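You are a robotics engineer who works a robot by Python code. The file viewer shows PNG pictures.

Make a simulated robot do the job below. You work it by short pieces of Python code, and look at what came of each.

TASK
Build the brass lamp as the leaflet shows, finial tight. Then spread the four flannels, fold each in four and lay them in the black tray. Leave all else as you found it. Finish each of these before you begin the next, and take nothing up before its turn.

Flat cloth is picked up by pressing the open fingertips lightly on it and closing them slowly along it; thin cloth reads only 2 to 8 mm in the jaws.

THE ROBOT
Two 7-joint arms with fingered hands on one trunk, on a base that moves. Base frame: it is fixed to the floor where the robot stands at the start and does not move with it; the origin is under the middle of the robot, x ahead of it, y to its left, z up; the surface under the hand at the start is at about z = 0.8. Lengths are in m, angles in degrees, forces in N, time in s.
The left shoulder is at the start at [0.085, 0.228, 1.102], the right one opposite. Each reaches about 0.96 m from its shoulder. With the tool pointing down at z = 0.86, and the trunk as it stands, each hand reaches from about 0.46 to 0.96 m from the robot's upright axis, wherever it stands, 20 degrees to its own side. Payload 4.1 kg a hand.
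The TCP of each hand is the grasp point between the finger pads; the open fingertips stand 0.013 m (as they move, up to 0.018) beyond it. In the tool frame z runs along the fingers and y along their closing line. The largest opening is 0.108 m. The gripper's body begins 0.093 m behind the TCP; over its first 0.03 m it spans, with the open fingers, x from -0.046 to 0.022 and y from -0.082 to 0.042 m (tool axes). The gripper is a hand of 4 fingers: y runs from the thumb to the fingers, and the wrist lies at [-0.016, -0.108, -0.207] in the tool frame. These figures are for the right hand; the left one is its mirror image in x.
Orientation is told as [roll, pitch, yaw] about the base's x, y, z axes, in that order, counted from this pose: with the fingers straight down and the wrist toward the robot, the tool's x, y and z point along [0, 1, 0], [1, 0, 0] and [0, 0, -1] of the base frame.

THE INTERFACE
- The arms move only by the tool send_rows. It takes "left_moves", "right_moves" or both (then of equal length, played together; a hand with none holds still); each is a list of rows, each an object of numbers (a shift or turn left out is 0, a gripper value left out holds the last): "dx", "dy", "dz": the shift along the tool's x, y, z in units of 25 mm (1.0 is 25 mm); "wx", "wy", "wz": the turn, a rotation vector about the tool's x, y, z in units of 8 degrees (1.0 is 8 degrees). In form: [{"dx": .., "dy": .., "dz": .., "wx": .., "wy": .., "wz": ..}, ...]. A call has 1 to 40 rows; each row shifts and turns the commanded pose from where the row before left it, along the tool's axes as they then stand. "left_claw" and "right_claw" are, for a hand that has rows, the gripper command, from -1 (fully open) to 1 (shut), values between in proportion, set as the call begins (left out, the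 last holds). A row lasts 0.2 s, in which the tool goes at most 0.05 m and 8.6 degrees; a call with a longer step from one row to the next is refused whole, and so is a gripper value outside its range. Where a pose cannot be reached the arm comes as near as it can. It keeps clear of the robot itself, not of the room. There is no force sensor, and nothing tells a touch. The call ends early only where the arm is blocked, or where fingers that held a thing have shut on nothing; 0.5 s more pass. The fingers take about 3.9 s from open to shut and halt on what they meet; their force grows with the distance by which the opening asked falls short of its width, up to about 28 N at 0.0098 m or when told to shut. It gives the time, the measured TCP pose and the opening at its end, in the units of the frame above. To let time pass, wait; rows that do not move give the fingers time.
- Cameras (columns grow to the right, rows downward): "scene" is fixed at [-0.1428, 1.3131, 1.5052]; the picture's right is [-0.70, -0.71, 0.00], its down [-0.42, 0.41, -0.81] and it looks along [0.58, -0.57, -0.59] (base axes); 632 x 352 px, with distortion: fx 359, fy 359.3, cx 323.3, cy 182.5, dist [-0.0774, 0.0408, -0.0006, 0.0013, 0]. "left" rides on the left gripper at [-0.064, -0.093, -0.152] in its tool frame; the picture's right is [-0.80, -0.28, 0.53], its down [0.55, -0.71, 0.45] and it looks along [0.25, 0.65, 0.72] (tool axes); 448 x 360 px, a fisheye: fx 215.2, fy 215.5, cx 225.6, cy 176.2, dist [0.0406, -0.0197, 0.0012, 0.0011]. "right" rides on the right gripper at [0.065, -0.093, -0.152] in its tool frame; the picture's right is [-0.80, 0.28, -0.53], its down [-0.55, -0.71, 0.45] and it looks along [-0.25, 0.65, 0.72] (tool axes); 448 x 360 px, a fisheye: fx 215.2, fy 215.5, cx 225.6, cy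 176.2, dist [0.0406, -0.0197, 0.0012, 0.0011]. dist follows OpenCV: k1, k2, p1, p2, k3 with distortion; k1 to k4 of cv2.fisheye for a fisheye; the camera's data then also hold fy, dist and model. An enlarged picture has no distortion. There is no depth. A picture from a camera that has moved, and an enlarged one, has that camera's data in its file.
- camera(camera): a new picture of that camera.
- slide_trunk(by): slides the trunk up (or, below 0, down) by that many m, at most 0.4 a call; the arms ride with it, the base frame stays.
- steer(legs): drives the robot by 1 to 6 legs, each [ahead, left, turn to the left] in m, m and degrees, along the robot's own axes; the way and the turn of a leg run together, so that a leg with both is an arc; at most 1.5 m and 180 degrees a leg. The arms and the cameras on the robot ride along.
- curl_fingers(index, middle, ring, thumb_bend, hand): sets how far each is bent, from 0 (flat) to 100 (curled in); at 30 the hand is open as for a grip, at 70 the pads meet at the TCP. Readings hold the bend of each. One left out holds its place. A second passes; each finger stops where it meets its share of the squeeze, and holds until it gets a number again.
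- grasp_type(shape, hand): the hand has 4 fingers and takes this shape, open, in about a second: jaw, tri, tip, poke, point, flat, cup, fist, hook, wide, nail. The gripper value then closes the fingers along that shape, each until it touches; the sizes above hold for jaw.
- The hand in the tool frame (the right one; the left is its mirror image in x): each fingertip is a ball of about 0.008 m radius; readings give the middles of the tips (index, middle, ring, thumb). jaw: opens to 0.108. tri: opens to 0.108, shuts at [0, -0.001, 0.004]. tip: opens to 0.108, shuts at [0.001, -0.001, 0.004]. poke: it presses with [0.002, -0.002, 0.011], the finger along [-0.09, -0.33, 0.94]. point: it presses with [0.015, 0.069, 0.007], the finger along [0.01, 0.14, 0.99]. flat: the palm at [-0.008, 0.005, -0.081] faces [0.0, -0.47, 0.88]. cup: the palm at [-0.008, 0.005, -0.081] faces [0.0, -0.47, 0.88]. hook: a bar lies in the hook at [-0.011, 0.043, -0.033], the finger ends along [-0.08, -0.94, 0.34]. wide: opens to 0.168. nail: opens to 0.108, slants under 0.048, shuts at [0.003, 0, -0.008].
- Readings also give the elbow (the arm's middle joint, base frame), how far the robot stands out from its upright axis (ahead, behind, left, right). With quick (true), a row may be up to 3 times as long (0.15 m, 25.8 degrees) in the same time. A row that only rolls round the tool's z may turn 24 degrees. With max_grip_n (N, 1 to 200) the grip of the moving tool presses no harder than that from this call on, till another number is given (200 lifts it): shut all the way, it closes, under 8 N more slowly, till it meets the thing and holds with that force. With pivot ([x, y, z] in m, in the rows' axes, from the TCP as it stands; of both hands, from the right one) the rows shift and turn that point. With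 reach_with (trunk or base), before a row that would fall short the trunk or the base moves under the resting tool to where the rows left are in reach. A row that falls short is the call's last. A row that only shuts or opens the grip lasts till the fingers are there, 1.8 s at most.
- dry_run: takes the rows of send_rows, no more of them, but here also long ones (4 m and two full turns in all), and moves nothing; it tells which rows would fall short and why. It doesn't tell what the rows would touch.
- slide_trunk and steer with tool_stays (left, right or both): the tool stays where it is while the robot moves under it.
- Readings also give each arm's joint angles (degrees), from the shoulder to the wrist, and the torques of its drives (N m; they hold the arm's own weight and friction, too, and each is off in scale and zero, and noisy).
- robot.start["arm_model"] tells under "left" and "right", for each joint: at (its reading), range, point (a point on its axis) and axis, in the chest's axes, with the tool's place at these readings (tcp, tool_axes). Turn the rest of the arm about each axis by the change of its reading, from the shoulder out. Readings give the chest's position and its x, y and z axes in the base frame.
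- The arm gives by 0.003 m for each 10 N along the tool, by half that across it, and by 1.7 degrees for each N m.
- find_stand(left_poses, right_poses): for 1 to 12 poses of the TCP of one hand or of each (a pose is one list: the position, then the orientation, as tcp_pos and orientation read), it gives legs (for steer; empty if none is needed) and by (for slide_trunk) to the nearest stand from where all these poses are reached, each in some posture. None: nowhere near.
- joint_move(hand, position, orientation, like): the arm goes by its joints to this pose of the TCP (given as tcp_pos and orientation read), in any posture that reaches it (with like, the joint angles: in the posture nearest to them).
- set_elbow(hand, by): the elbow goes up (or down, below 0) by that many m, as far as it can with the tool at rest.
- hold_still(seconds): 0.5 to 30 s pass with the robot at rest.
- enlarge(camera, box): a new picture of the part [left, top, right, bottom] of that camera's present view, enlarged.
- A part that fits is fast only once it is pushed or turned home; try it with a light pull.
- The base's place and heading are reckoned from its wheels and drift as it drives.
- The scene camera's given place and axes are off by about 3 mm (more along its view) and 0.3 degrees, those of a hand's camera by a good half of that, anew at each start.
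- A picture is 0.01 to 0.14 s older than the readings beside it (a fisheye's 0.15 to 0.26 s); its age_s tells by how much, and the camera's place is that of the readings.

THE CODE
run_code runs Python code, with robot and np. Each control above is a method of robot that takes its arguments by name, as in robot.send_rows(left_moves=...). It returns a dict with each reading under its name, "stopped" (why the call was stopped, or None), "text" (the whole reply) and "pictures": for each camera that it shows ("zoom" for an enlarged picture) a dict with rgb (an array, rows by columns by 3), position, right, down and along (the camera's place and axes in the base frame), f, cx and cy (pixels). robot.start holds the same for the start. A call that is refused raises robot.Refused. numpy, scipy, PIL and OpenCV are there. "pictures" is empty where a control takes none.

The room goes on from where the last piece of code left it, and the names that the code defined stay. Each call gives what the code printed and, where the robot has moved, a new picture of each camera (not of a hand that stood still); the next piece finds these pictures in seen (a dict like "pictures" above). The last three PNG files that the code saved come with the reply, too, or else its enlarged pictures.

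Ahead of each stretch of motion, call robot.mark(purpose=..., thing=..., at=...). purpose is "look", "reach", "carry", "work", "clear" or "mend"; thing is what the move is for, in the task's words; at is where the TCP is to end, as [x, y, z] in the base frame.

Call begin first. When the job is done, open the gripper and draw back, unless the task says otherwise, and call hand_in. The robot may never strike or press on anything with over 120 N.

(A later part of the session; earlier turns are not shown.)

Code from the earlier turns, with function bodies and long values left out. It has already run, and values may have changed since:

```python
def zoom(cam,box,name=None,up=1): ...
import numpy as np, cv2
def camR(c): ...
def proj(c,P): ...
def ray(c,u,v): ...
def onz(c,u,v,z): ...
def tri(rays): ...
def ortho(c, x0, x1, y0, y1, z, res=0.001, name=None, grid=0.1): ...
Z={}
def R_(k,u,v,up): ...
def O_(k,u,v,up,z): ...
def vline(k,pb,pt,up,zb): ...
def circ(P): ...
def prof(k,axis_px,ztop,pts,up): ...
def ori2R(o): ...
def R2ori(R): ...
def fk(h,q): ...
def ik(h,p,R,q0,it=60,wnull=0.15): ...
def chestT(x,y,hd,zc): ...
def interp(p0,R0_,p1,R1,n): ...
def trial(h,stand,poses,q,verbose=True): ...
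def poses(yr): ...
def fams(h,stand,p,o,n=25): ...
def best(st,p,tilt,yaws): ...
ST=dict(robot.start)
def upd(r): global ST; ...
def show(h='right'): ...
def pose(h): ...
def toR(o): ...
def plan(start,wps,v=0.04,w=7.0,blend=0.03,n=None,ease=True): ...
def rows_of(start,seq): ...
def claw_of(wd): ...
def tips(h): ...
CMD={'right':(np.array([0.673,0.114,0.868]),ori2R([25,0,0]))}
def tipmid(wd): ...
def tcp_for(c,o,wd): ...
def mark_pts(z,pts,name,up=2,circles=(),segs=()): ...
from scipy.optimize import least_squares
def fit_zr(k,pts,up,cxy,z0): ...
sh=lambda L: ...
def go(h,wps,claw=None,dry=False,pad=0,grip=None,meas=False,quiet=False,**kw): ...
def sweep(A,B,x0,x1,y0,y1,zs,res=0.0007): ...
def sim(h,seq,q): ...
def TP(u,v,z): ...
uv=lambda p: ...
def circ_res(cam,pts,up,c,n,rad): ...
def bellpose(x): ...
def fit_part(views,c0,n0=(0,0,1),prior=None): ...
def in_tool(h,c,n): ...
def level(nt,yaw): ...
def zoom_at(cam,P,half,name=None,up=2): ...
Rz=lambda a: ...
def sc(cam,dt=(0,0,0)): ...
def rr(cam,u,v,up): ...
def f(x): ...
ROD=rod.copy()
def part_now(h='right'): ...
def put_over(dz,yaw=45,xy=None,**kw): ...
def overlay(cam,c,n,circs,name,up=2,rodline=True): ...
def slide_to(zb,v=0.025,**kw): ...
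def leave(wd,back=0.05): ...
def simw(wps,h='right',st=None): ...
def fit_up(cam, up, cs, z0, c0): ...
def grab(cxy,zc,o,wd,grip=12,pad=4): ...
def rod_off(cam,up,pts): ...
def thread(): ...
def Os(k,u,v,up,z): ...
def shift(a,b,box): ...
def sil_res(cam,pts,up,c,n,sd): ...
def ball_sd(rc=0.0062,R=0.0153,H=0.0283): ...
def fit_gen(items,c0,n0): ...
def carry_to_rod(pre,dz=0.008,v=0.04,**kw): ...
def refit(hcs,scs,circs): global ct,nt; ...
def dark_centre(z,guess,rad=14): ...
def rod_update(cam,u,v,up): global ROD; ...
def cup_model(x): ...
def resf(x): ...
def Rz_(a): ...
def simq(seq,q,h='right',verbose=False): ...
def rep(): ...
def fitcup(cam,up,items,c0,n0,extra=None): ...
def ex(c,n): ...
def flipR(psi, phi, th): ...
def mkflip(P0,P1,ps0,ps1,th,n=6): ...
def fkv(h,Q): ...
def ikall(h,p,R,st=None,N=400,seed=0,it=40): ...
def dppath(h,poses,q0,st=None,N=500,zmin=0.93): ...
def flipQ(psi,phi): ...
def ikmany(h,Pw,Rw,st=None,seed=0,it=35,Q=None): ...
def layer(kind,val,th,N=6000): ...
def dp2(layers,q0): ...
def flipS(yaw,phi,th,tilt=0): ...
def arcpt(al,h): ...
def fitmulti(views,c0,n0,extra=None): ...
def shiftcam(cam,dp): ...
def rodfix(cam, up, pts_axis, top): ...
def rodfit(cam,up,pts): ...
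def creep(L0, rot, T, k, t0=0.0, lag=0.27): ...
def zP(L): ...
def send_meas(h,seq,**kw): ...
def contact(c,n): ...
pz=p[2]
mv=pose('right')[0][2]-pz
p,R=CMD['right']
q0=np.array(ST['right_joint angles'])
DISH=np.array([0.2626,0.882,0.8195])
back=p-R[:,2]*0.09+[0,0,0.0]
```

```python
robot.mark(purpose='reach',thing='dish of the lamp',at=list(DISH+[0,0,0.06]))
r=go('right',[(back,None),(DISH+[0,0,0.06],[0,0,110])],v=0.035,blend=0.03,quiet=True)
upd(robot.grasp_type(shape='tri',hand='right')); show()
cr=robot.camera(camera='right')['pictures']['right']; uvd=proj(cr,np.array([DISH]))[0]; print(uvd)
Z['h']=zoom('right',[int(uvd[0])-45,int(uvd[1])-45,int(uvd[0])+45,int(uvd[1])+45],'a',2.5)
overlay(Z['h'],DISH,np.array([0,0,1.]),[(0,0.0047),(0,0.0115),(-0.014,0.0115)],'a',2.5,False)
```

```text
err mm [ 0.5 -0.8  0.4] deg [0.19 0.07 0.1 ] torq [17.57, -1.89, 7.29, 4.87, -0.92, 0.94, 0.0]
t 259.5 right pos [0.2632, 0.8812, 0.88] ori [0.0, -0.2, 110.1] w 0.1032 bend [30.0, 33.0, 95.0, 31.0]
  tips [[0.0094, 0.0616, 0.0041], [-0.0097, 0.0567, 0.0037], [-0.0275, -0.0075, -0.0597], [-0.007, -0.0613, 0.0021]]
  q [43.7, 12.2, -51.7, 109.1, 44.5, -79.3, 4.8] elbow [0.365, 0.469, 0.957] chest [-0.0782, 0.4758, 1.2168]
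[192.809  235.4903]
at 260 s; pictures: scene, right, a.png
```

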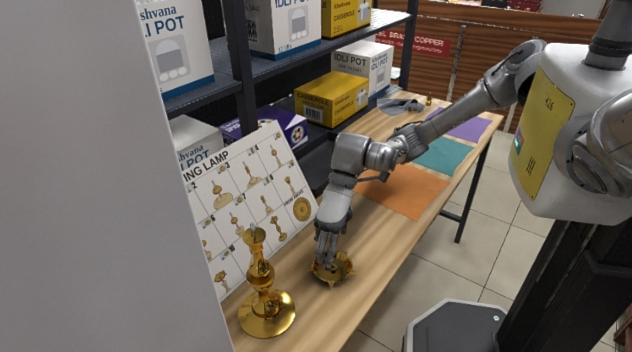

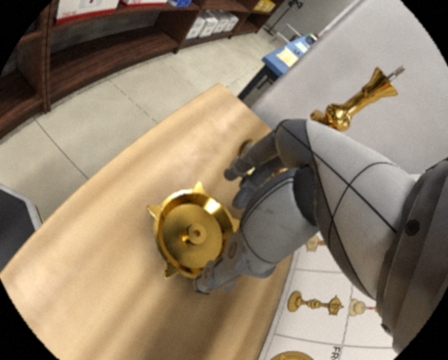

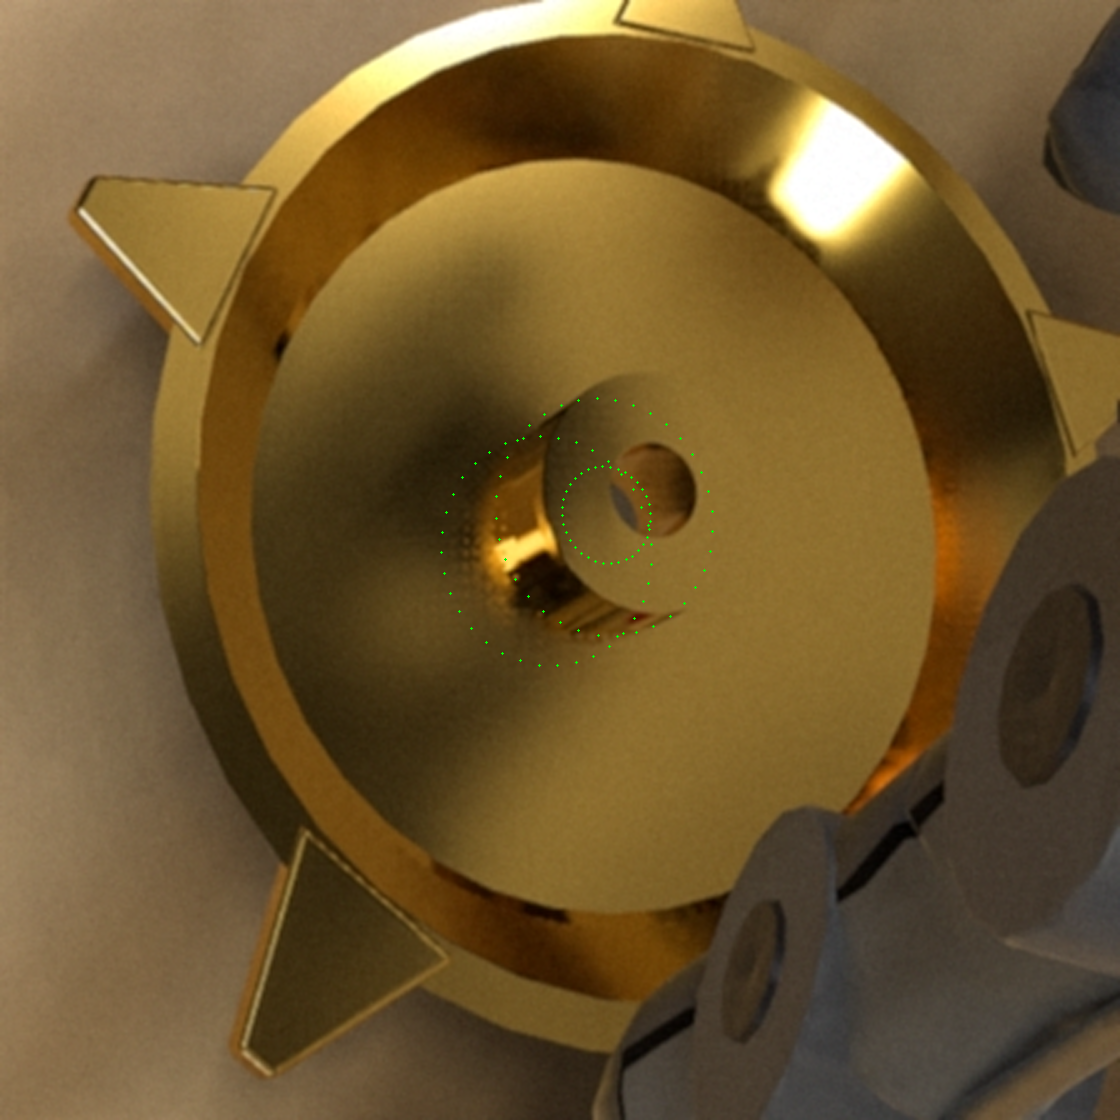

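```python
cs=sc(Z['dish']); chh=Z['h']
obs=[(chh,2.5,'top',[(653,489)]),(chh,2.5,'hub',[(544,480),(562,558),(620,606),(680,612),(640,372),(570,408)]),(chh,2.5,'base',[(512,592),(600,637),(497,540)]),
 (chh,2.5,'floor',[(252,520),(935,540),(580,158),(610,912),(350,258),(860,318),(370,800),(870,780)]),
 (chh,2.5,'rimo',[(150,500),(245,178),(400,40),(610,1052),(230,770),(950,160)]),
 (cs,2,'top',[(635,362)]),(cs,2,'hub',[(570,368),(701,362),(635,313),(635,414)]),(cs,2,'base',[(635,466),(590,452),(682,450)]),
 (cs,2,'floor',[(432,400),(837,400),(500,278),(770,280),(635,243)]),(cs,2,'rimo',[(360,355),(912,350),(635,137),(450,512),(830,505)])]
def model(x):
    cx,cy,zt,hh,rh,rf,zr,rr_=x[:8]; return {'top':(zt,0),'hub':(zt,rh),'base':(zt-hh,rh),'floor':(zt-hh,rf),'rimo':(zt+zr,rr_)}
t_=np.linspace(0,2*np.pi,2880)
def f(x):
    M=model(x); out=[]
    for cam,up,k,pts in obs:
        z,rad=M[k]; P=np.c_[x[0]+rad*np.cos(t_),x[1]+rad*np.sin(t_),np.full(len(t_),z)]; uvp=(proj(cam,P)+0.5)*up-0.5+(x[8:10] if cam is cs else 0)
        for p in pts: out+= list(uvp[0]-p) if rad==0 else [np.linalg.norm(uvp-p,axis=1).min()]
    return out+[(x[2]-x[3]-0.8045)*3000]
s=least_squares(f,[0.264,0.886,0.818,0.013,0.0115,0.037,0.005,0.05,10,-10],x_scale=[1e-3]*8+[5,5]); print(s.x.round(4)); print(np.round(s.fun,1))
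```

```text
[ 0.2652  0.8908  0.8148  0.0103  0.0129  0.0387  0.0061  0.052  22.5168
 -9.3342]
[ 6.4 -1.9  3.4  1.4  1.7  5.   9.2  6.5 13.9  0.7  7.   4.4  3.9  6.1
  3.1  1.6  5.7  8.5  3.8  4.4  1.6  2.3  0.8  2.3  2.5  0.   2.8  3.8
  2.8  1.2  5.2 10.2  8.1  7.2  2.5  2.3  4.7  6.4  2.9  3.1  2.3  0.2
  0.4  4.7  0. ]
at 260 s; pictures: none, as the robot has not moved
```

```python
def f(x):
    M=model(x); out=[]
    for cam,up,k,pts in obs:
        z,rad=M[k]; sh=(x[8:10] if cam is cs else np.zeros(2))
        for p in pts:
            o_,d_=rr(cam,p[0]-sh[0],p[1]-sh[1],up); q=(o_+d_*(z-o_[2])/d_[2])[:2]-x[:2]
            out+= list(q*1000) if rad==0 else [(np.linalg.norm(q)-rad)*1000]
    return out+[(x[2]-x[3]-0.8045)*1000]
s=least_squares(f,[0.264,0.886,0.818,0.013,0.0115,0.037,0.005,0.05,10,-10],x_scale=[1e-3]*8+[5,5]); print(s.x.round(4)); print(np.round(s.fun,1))
x=s.x; DH=np.array([x[0],x[1],x[2]])
overlay(chh,DH,np.array([0,0,1.]),[(0,0.0047),(0,x[4]),(-x[3],x[4]),(-x[3],x[5]),(x[6],x[7])],'a',2.5,False)
cs2=dict(cs); cs2['cx']=cs['cx']+x[8]/2; cs2['cy']=cs['cy']+x[9]/2
overlay(cs2,DH,np.array([0,0,1.]),[(0,0.0047),(0,x[4]),(-x[3],x[4]),(-x[3],x[5]),(x[6],x[7])],'b',2,False)
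```

```text
[ 0.2652  0.8907  0.8153  0.011   0.0131  0.0391  0.0058  0.0519 22.4343
 -8.6859]
[-0.4 -0.9 -0.3  0.2 -0.1 -0.6 -1.2 -0.7  1.2 -0.3  0.5 -0.8  0.3  0.5
 -0.6 -0.5  0.6 -1.2  0.1  0.6  0.3  0.4  0.2  0.  -0.3  0.3 -0.3 -0.8
 -0.7 -0.7 -1.1  2.   1.4  1.2 -0.8 -0.7  1.   1.4  0.7 -0.4 -0.3  0.1
  0.1 -0.8 -0.2]
at 260 s; pictures: a.png, b.png
```

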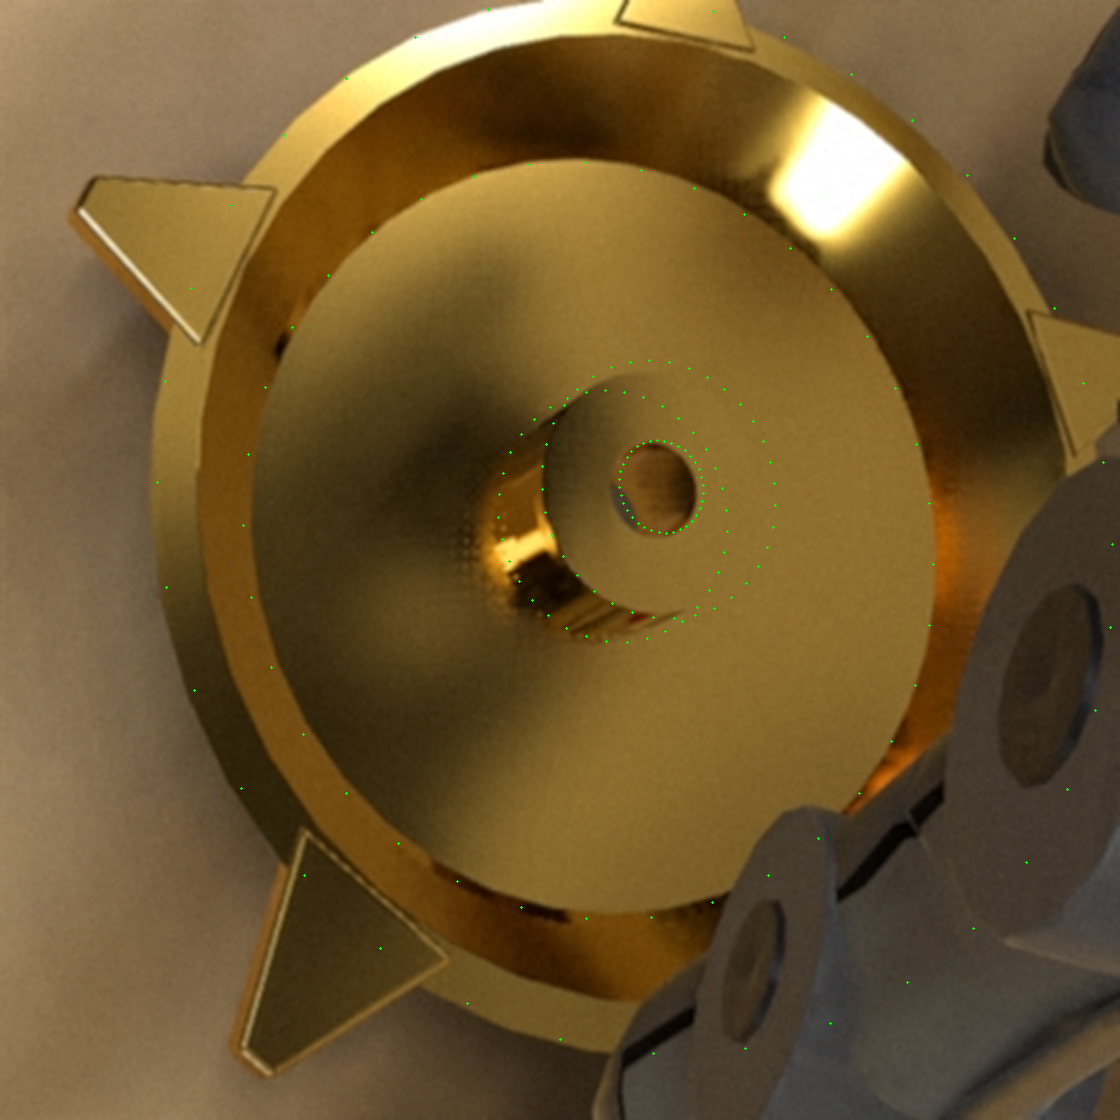

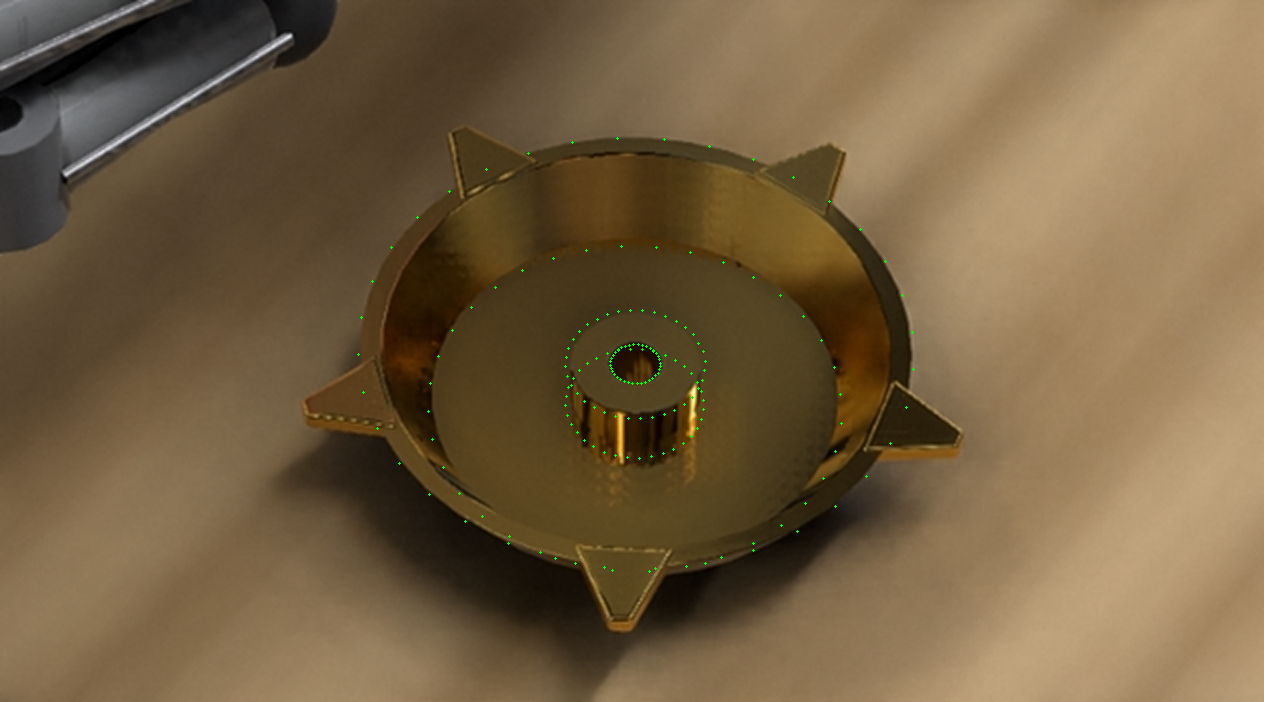

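```python
Z['s']=zoom('scene',[295,215,375,292],'a',2.5)
T=tips('right'); print((proj(sc(Z['s']),T)+0.5)*2.5-0.5)
Z['h2']=zoom('right',[140,110,320,300],'b',2.5)
print((proj(Z['h2'],T)+0.5)*2.5-0.5)
```

```text
[[691.5457 604.507 ]
 [618.6983 553.5628]
 [683.3704 106.255 ]
 [870.5544 194.3935]]
[[ 549.4444  328.5727]
 [ 617.2672  395.1703]
 [ 894.0949  611.9381]
 [ 408.3851 1006.7485]]
at 260 s; pictures: a.png, b.png
```

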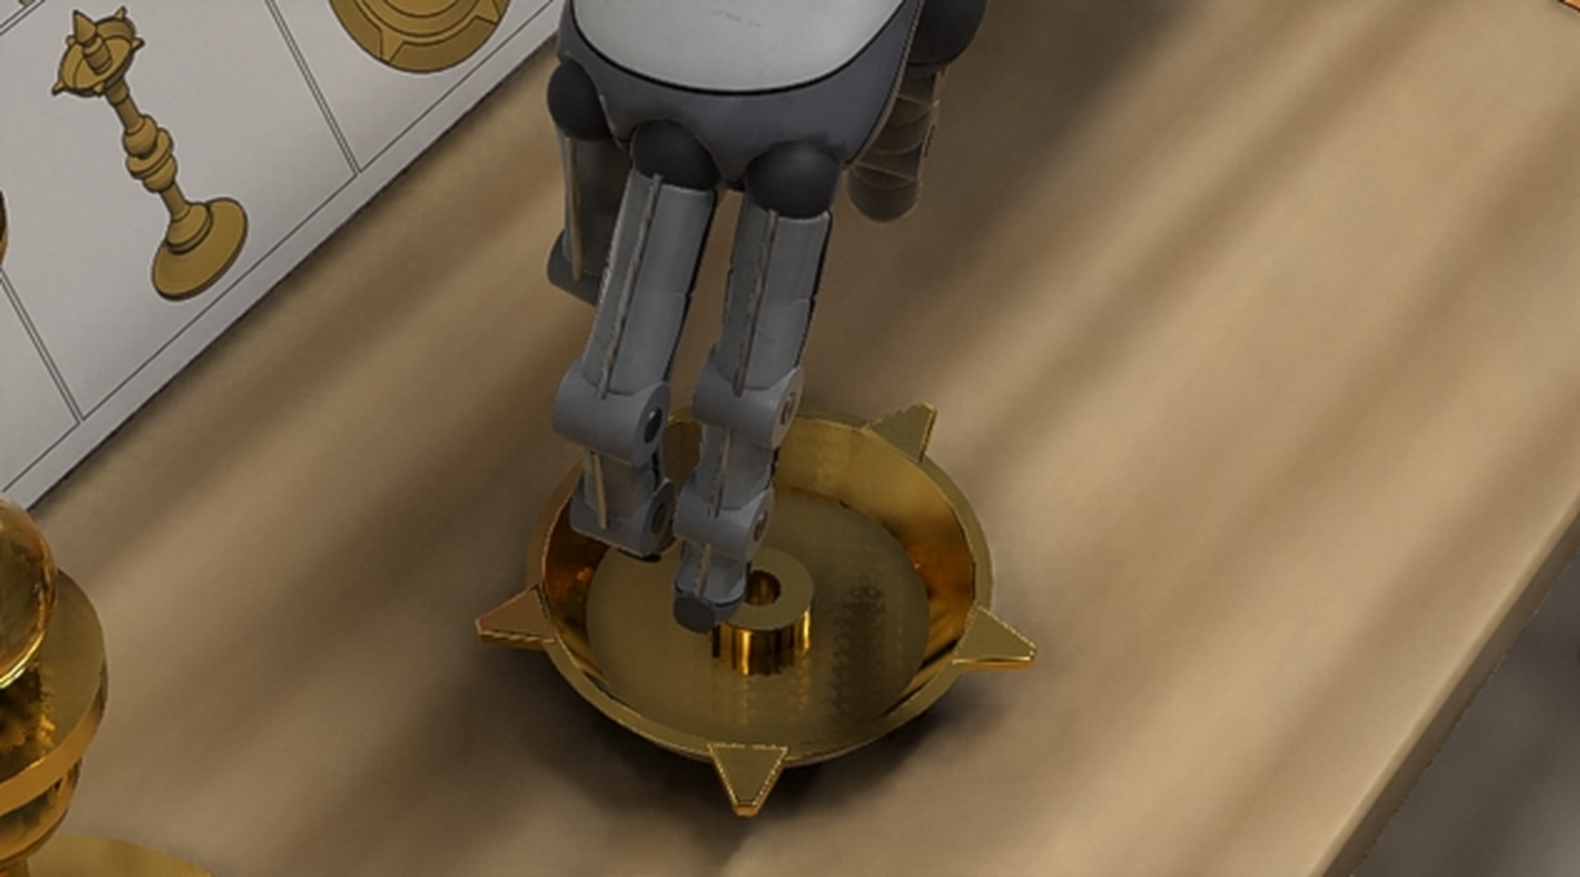

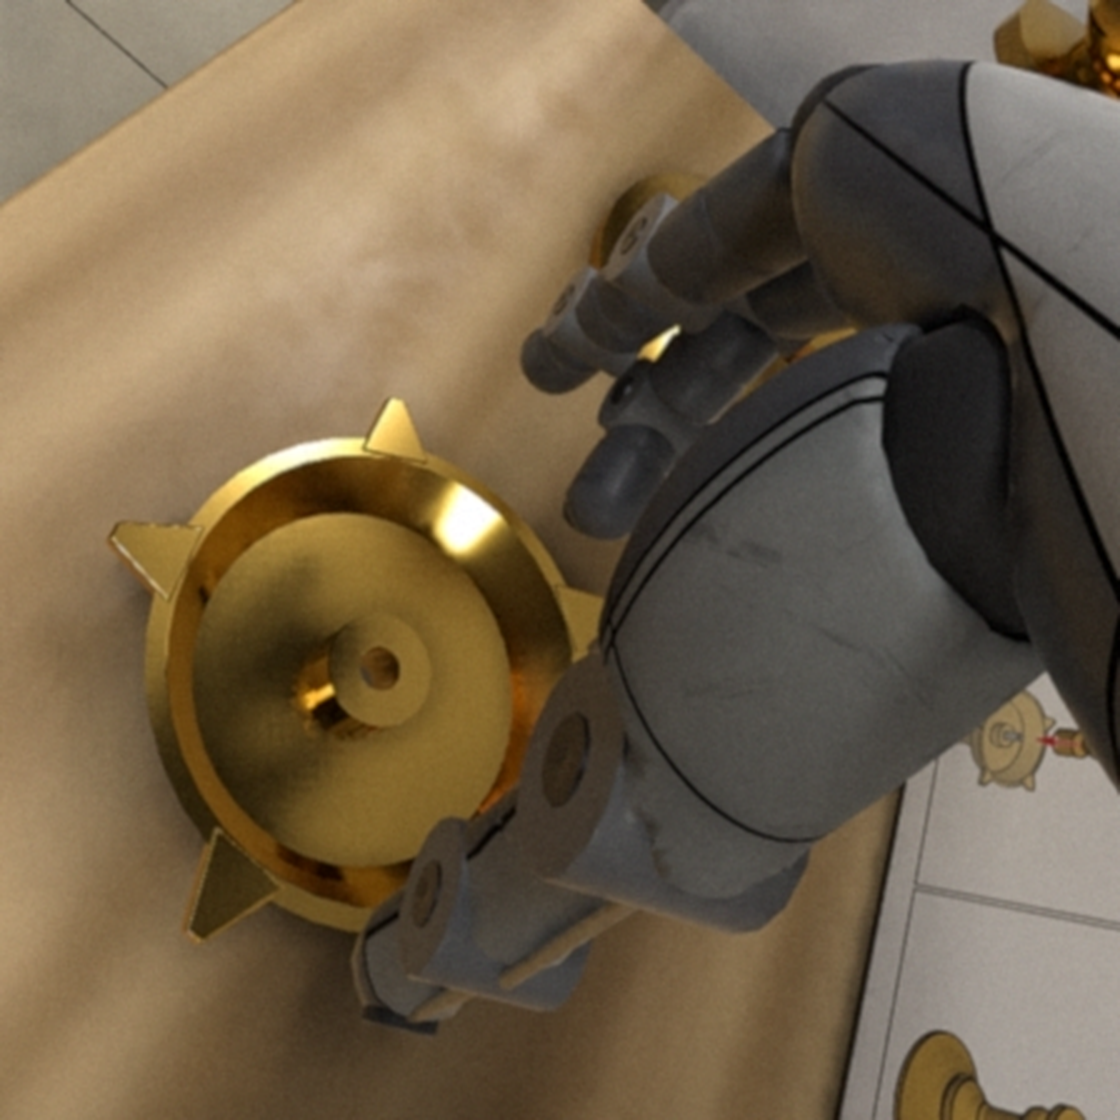

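```python
camD=Z['h']; DH=O_('h',653,489,2.5,0.8185); print(DH)
o=[0,0,110]; R=ori2R(o); Tg=DH+[0,0,0.0]-R@np.array([-0.0005,0.0005,0.004])
robot.mark(purpose='reach',thing='dish of the lamp, by its hub',at=list(Tg))
p=CMD['right'][0]; off=p-pose('right')[0]
r=go('right',[(Tg+off+[0,0,0.03],o),(Tg+off+[0,0,0.0005],o)],claw=claw_of(0.036),v=0.0042,quiet=True); show()
T=tips('right'); print(T.round(4))
Z['h']=zoom('right',[180,180,260,260],'a',2.5)
overlay(Z['h'],DH,np.array([0,0,1.]),[(0,0.0047),(0,0.0122),(-0.0145,0.0122)],'a',2.5,False)
Z['s']=zoom('scene',[308,243,358,283],'b',2)
```

```text
[0.2643 0.8881 0.8185]
err mm [ 0.7 -0.3 -0.4] deg [0.09 0.03 0.1 ] torq [17.57, -2.54, 7.69, 5.11, -0.95, 0.97, 0.04]
t 262.9 right pos [0.2641, 0.8879, 0.8221] ori [0.0, -0.1, 110.1] w 0.0354 bend [57.0, 56.0, 95.0, 57.0]
  tips [[0.0097, 0.0258, 0.004], [-0.0088, 0.026, 0.0047], [-0.0267, -0.0086, -0.0585], [-0.0018, -0.0263, 0.0026]]
  q [42.4, 13.2, -57.5, 103.1, 42.9, -70.2, 3.4] elbow [0.363, 0.459, 0.95] chest [-0.0782, 0.4757, 1.2174]
[[0.2461 0.9088 0.8181]
 [0.2634 0.9153 0.8174]
 [0.2922 0.8889 0.8806]
 [0.2748 0.8638 0.8195]]
at 263 s; pictures: scene, right, a.png, b.png
```

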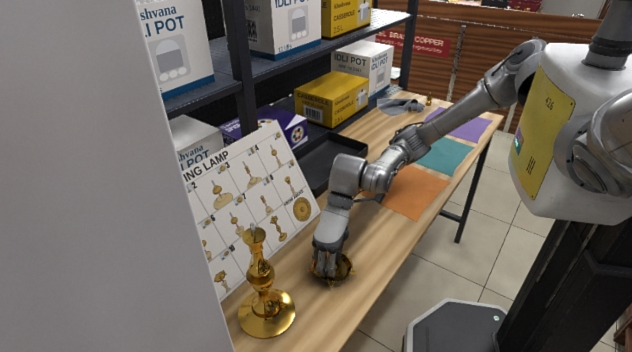

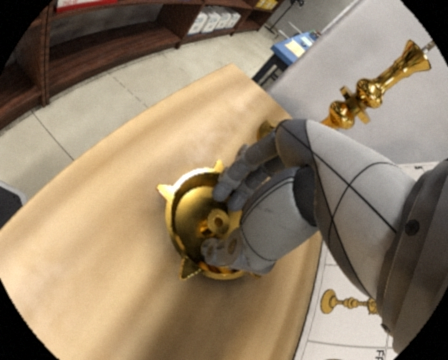

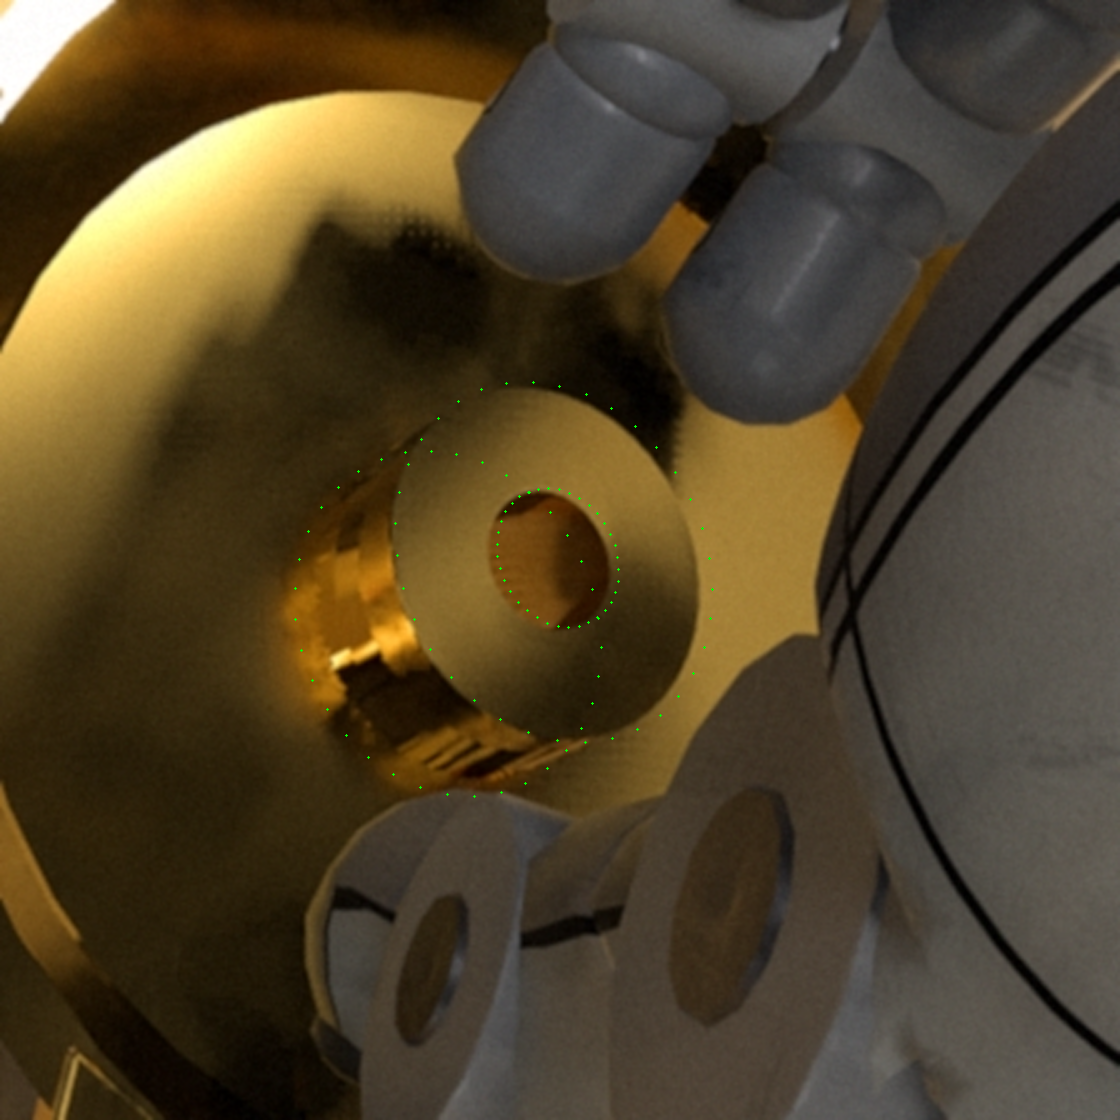

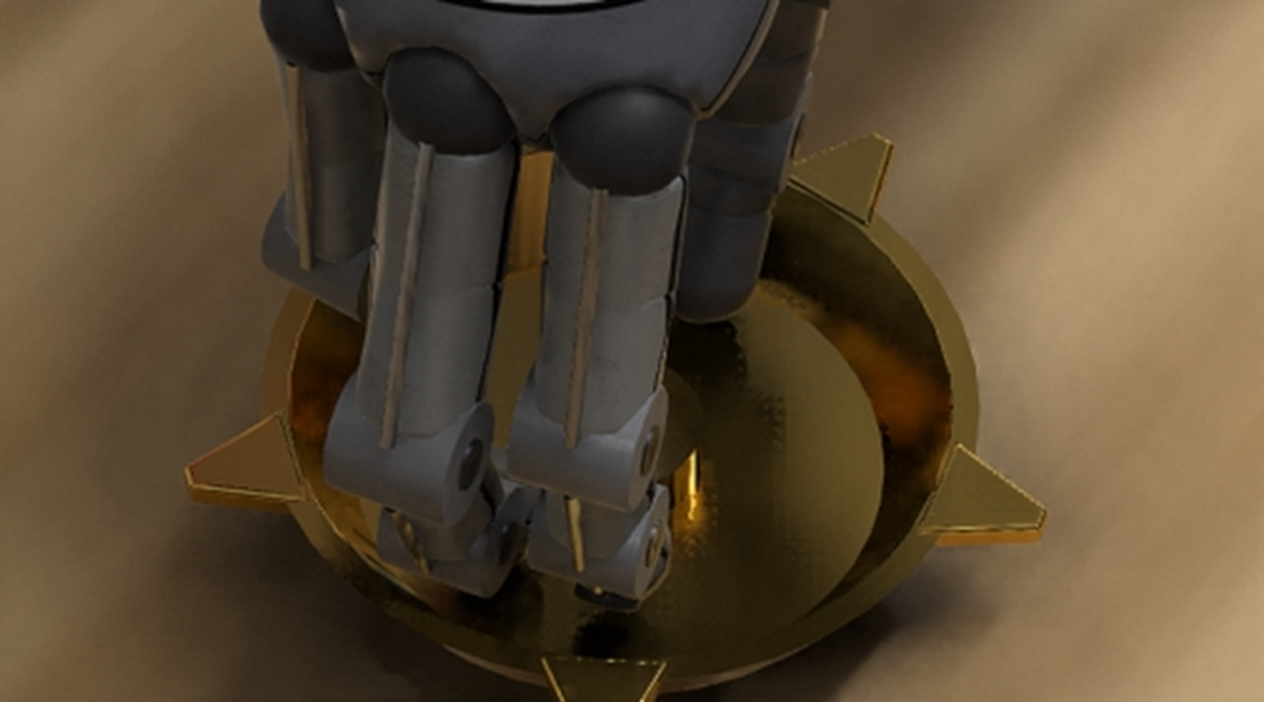

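```python
def tri2(rays):
    A=sum(np.eye(3)-np.outer(d,d) for o_,d in rays); b=sum((np.eye(3)-np.outer(d,d))@o_ for o_,d in rays); return np.linalg.solve(A,b)
print('tri',tri2([rr(camD,653,489,2.5),rr(Z['h'],549,560,2.5)]).round(4))
DH=O_('h',549,560,2.5,0.8180); print(DH)
o=[0,-2.5,110]; R=ori2R(o); Tg=np.r_[DH[:2],0.8155]-R@np.array([-0.0002,0.0008,0.0038])
off=CMD['right'][0]-pose('right')[0]
r=go('right',[(Tg+off,o)],claw=1,grip=20,pad=8,quiet=True); print(ST['right_width'],ST['right_fingertips']); print(tips('right').round(4))
Z['h0']=zoom('right',[180,180,260,260],'a',2)
r=go('right',[(CMD['right'][0]-[0,0,0.002],None)],pad=3,quiet=True); print(ST['right_width'],ST['right_fingertips']); print(tips('right').round(4))
Z['h']=zoom('right',[180,180,260,260],'b',2)
```

```text
tri [0.265  0.8907 0.8136]
[0.2641 0.8877 0.818 ]
err mm [ 1.3 -0.2  3.1] deg [-0.09 -0.03  0.1 ] torq [15.12, -0.93, 5.56, 3.22, -0.45, 0.28, -0.02]
0.015 [[0.0086, 0.0114, 0.0029], [-0.0103, 0.016, 0.0028], [-0.0271, -0.0061, -0.0676], [0.0012, -0.0083, 0.0003]]
[[0.2529 0.8947 0.8204]
 [0.269  0.9055 0.8207]
 [0.2934 0.8877 0.8901]
 [0.2666 0.8786 0.8222]]
err mm [1.  0.3 5.1] deg [0.09 0.03 0.1 ] torq [12.75, -0.47, 3.97, 1.8, -0.29, -0.28, -0.06]
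0.0133 [[0.0086, 0.0114, 0.0029], [-0.0089, 0.0175, 0.0036], [-0.028, -0.0044, -0.0701], [0.0003, -0.0064, 0.0017]]
[[0.2526 0.8952 0.8204]
 [0.2669 0.9069 0.82  ]
 [0.2935 0.8898 0.8926]
 [0.2665 0.8813 0.8208]]
at 266 s; pictures: scene, right, a.png, b.png
```

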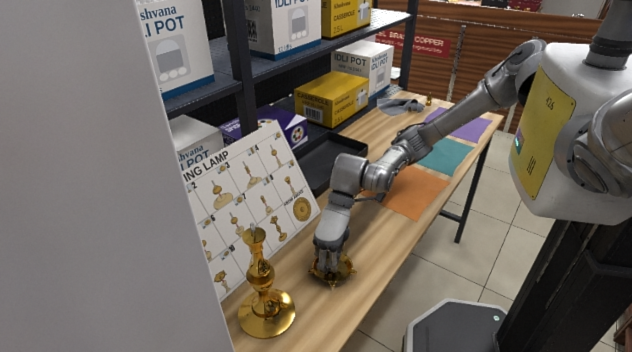

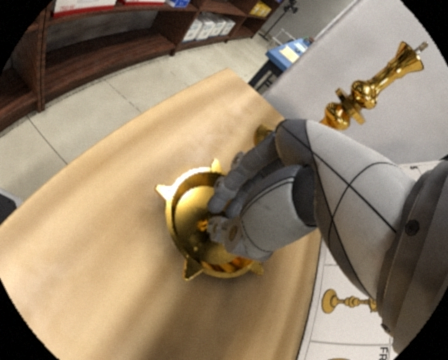

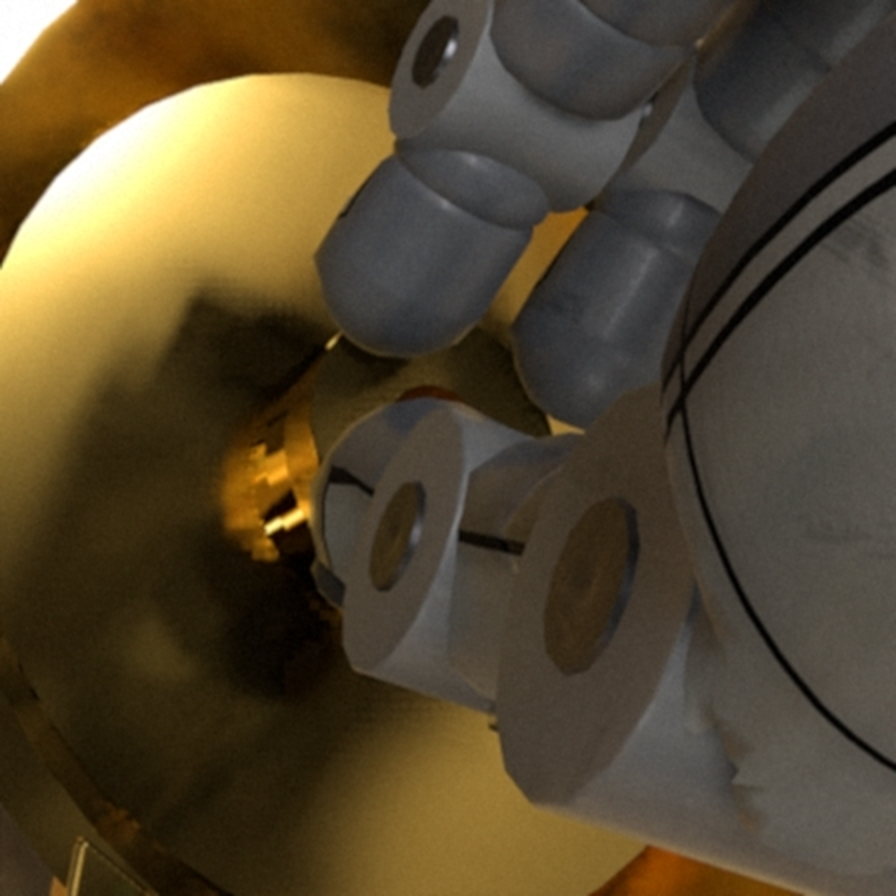

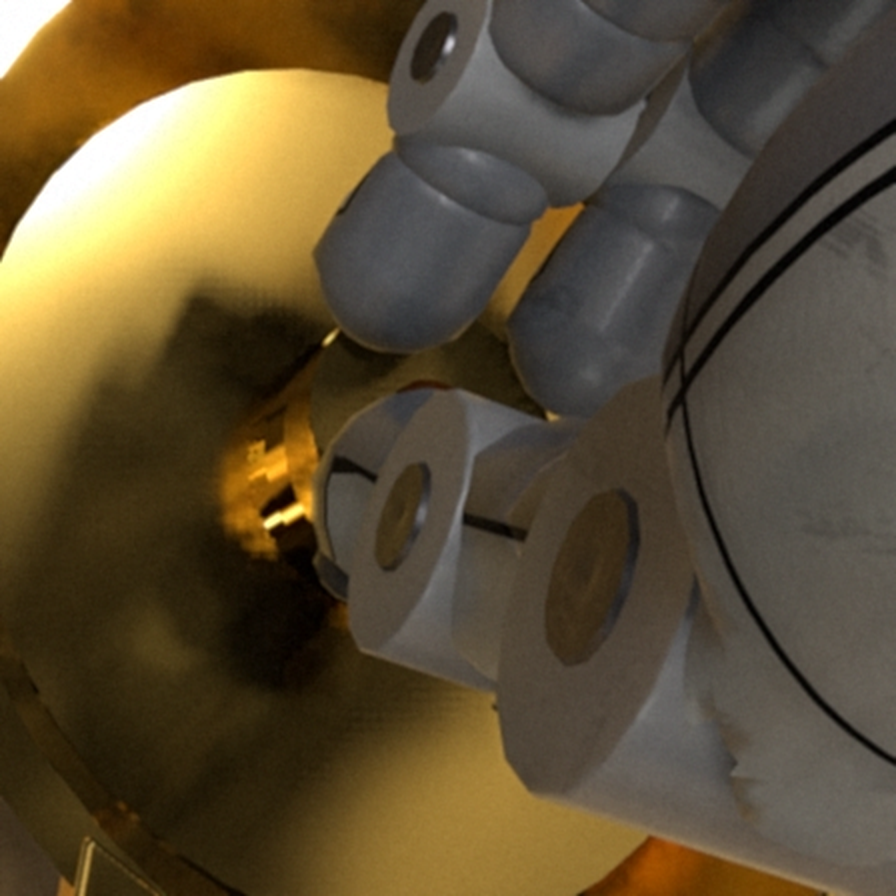

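```python
DH=np.array([0.2647,0.8897,0.8152])
o=[0,-2.0,110]; R=ori2R(o); Tg=np.r_[DH[:2],0.8135]-R@np.array([-0.0002,0.0003,0.0038])
robot.mark(purpose='mend',thing='dish of the lamp, by its hub',at=list(Tg))
off=np.array([-0.0008,0.0003,0.0003])
r=go('right',[(CMD['right'][0]+[0,0,0.006],None)],claw=claw_of(0.033),quiet=True,v=0.005); print(ST['right_width'])
Z['h']=zoom('right',[180,180,260,260],'a',2.5)
overlay(Z['h'],DH,np.array([0,0,1.]),[(0,0.0047),(0,0.0120),(-0.0143,0.0120)],'a',2.5,False)
r=go('right',[(Tg+off-[0,0,0.003],o)],quiet=True,v=0.004); print(ST['right_fingertips']); print(tips('right').round(4))
Z['h2']=zoom('right',[180,180,260,260],'b',2.5)
overlay(Z['h2'],DH,np.array([0,0,1.]),[(0,0.0047),(0,0.0120),(-0.0143,0.0120)],'b',2.5,False)
```

```text
err mm [ 1.  -0.8  0. ] deg [-0.19 -0.07  0.1 ] torq [17.07, -1.87, 7.38, 5.3, -0.93, 1.02, 0.03]
0.0319
err mm [ 0.5 -0.2  5.1] deg [-0.13  0.06  0.  ] torq [13.99, -0.59, 4.99, 0.96, -0.88, 0.4, -0.23]
[[0.0089, 0.0242, 0.0039], [-0.0085, 0.0232, 0.0044], [-0.0277, -0.0063, -0.06], [-0.0026, -0.0263, 0.0033]]
[[0.2477 0.9091 0.8166]
 [0.2644 0.9141 0.8161]
 [0.2934 0.891  0.8794]
 [0.2758 0.8656 0.8155]]
at 269 s; pictures: scene, right, a.png, b.png
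```

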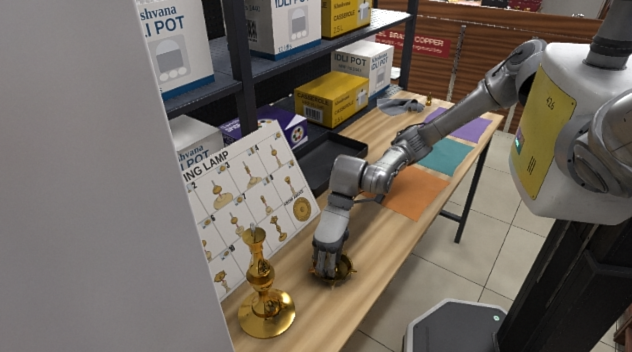

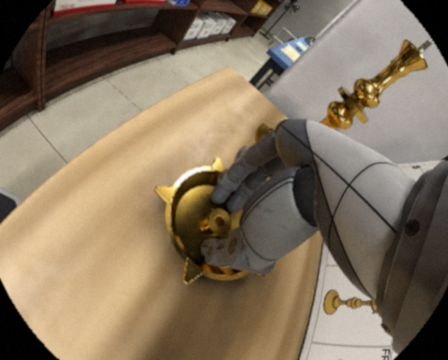

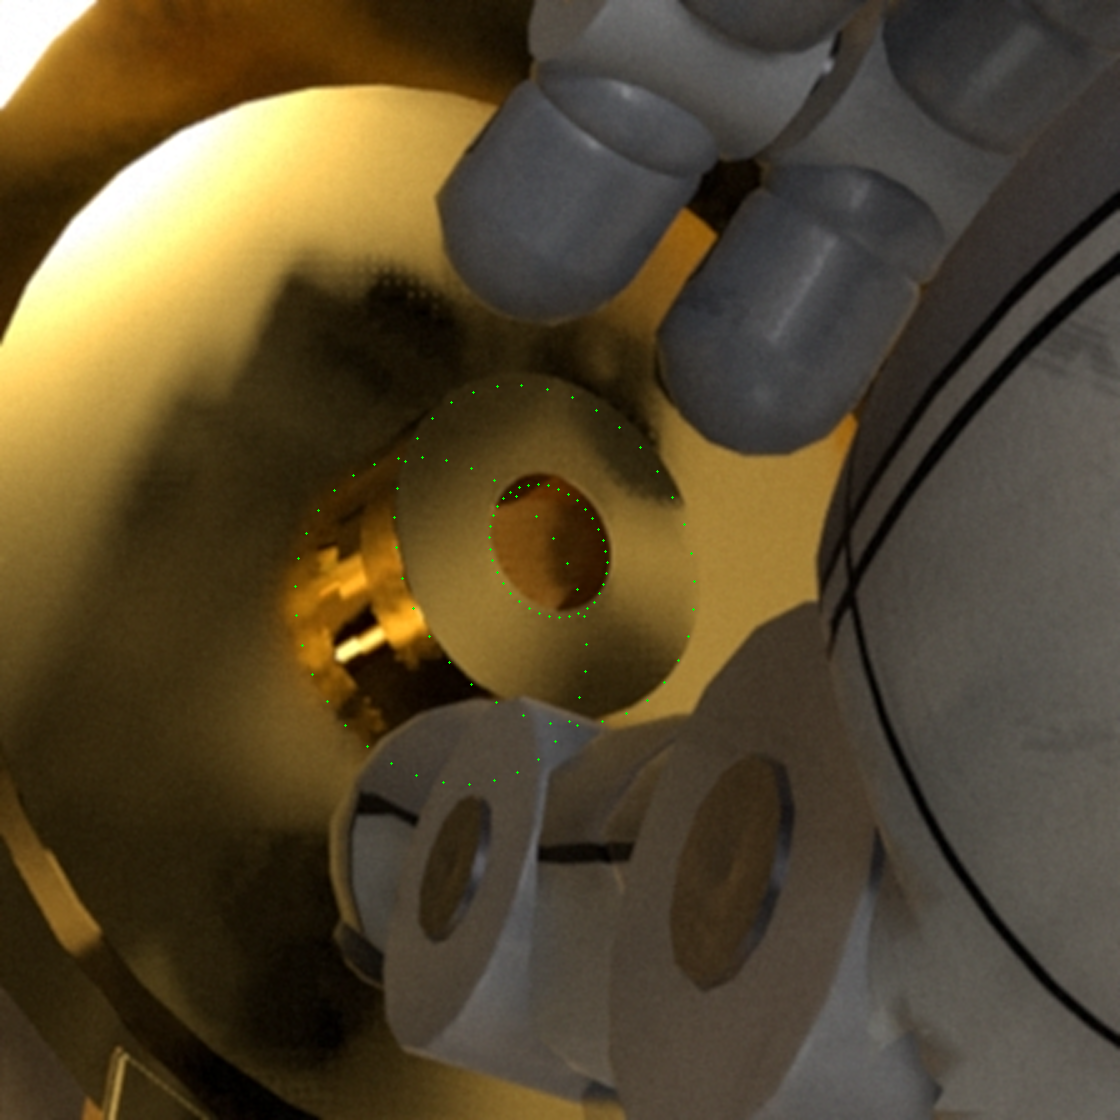

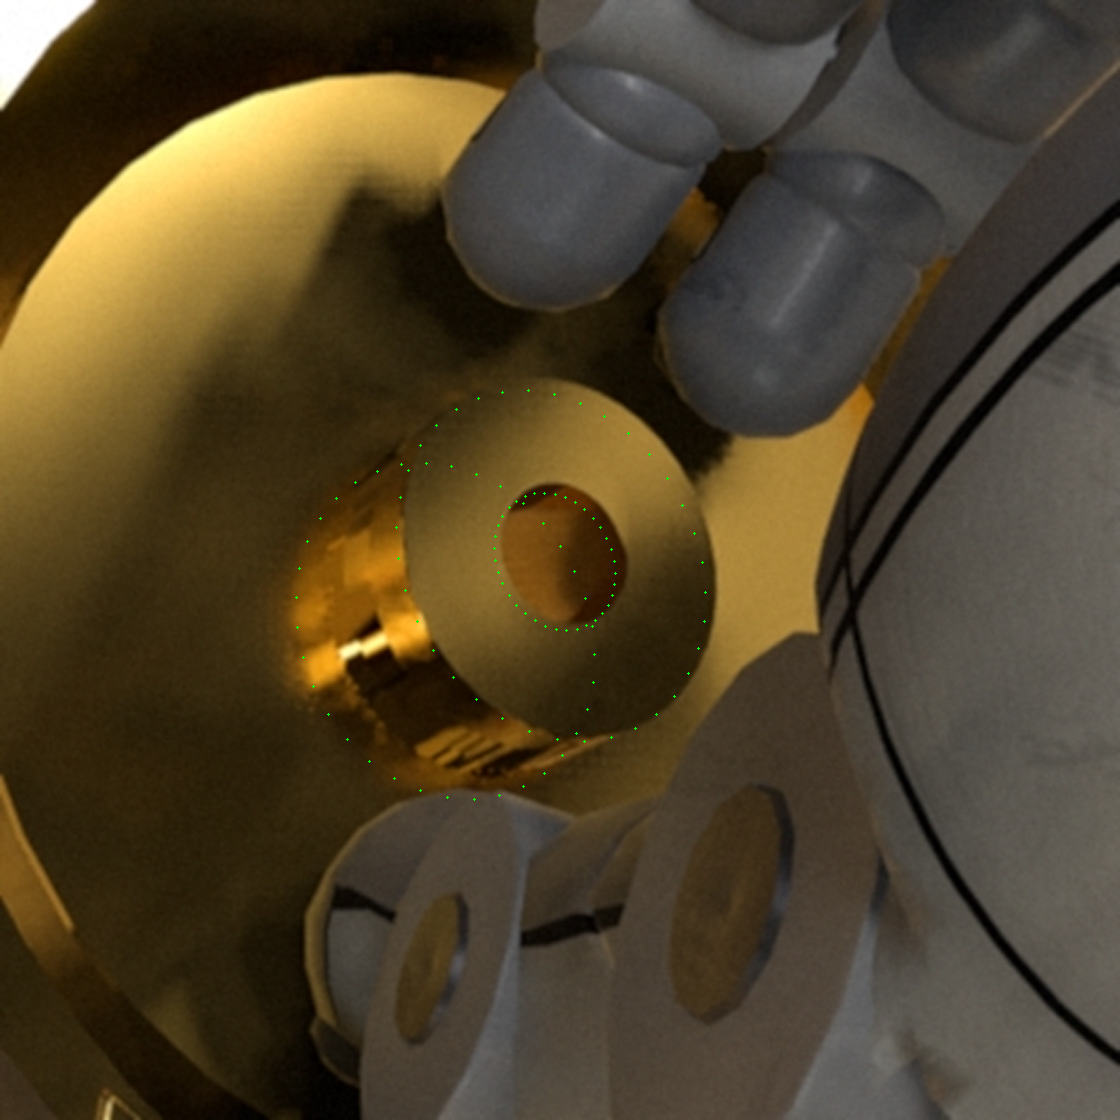

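```python
DH=O_('h2',565,553,2.5,0.8172); print('hub now',DH)
DH0=np.array(onz(camD,(653.5)/2.5-0.5,489.5/2.5-0.5,0.8172)); print('hub first',DH0)
def Ocam(cam,u,v,up,z):
    o_,d_=rr(cam,u,v,up); return o_+d_*(z-o_[2])/d_[2]
for zr in (0.821,0.823,0.825):
    pts=np.array([Ocam(camD,u,v,2.5,zr) for u,v in [(150,500),(245,178),(400,40),(610,1052),(230,770),(950,160),(1040,310)]])
    print(zr,np.round(np.linalg.norm(pts[:,:2]-DH0[:2],axis=1)*1000,1))
Z['s']=zoom('scene',[300,240,364,292],'b',2)
Z['h']=zoom('right',[150,150,285,285],'a',2.5)
for u,v in [(88,195),(255,1060)]:
    d=Ocam(camD,u,v,2.5,0.8245)-DH0; print('spout az',np.degrees(np.arctan2(d[1],d[0])).round(1),'r',np.linalg.norm(d[:2]).round(4))
```

```text
hub now [0.2645 0.8892 0.8172]
hub first [0.2645 0.8888 0.8172]
0.821 [50.5 51.  51.9 50.9 49.8 53.5 52.1]
0.823 [51.1 51.1 51.5 51.2 50.5 51.9 50.5]
0.825 [51.6 51.2 51.1 51.4 51.2 50.3 48.8]
spout az -154.4 r 0.0625
spout az -83.2 r 0.0632
at 269 s; pictures: b.png, a.png
```

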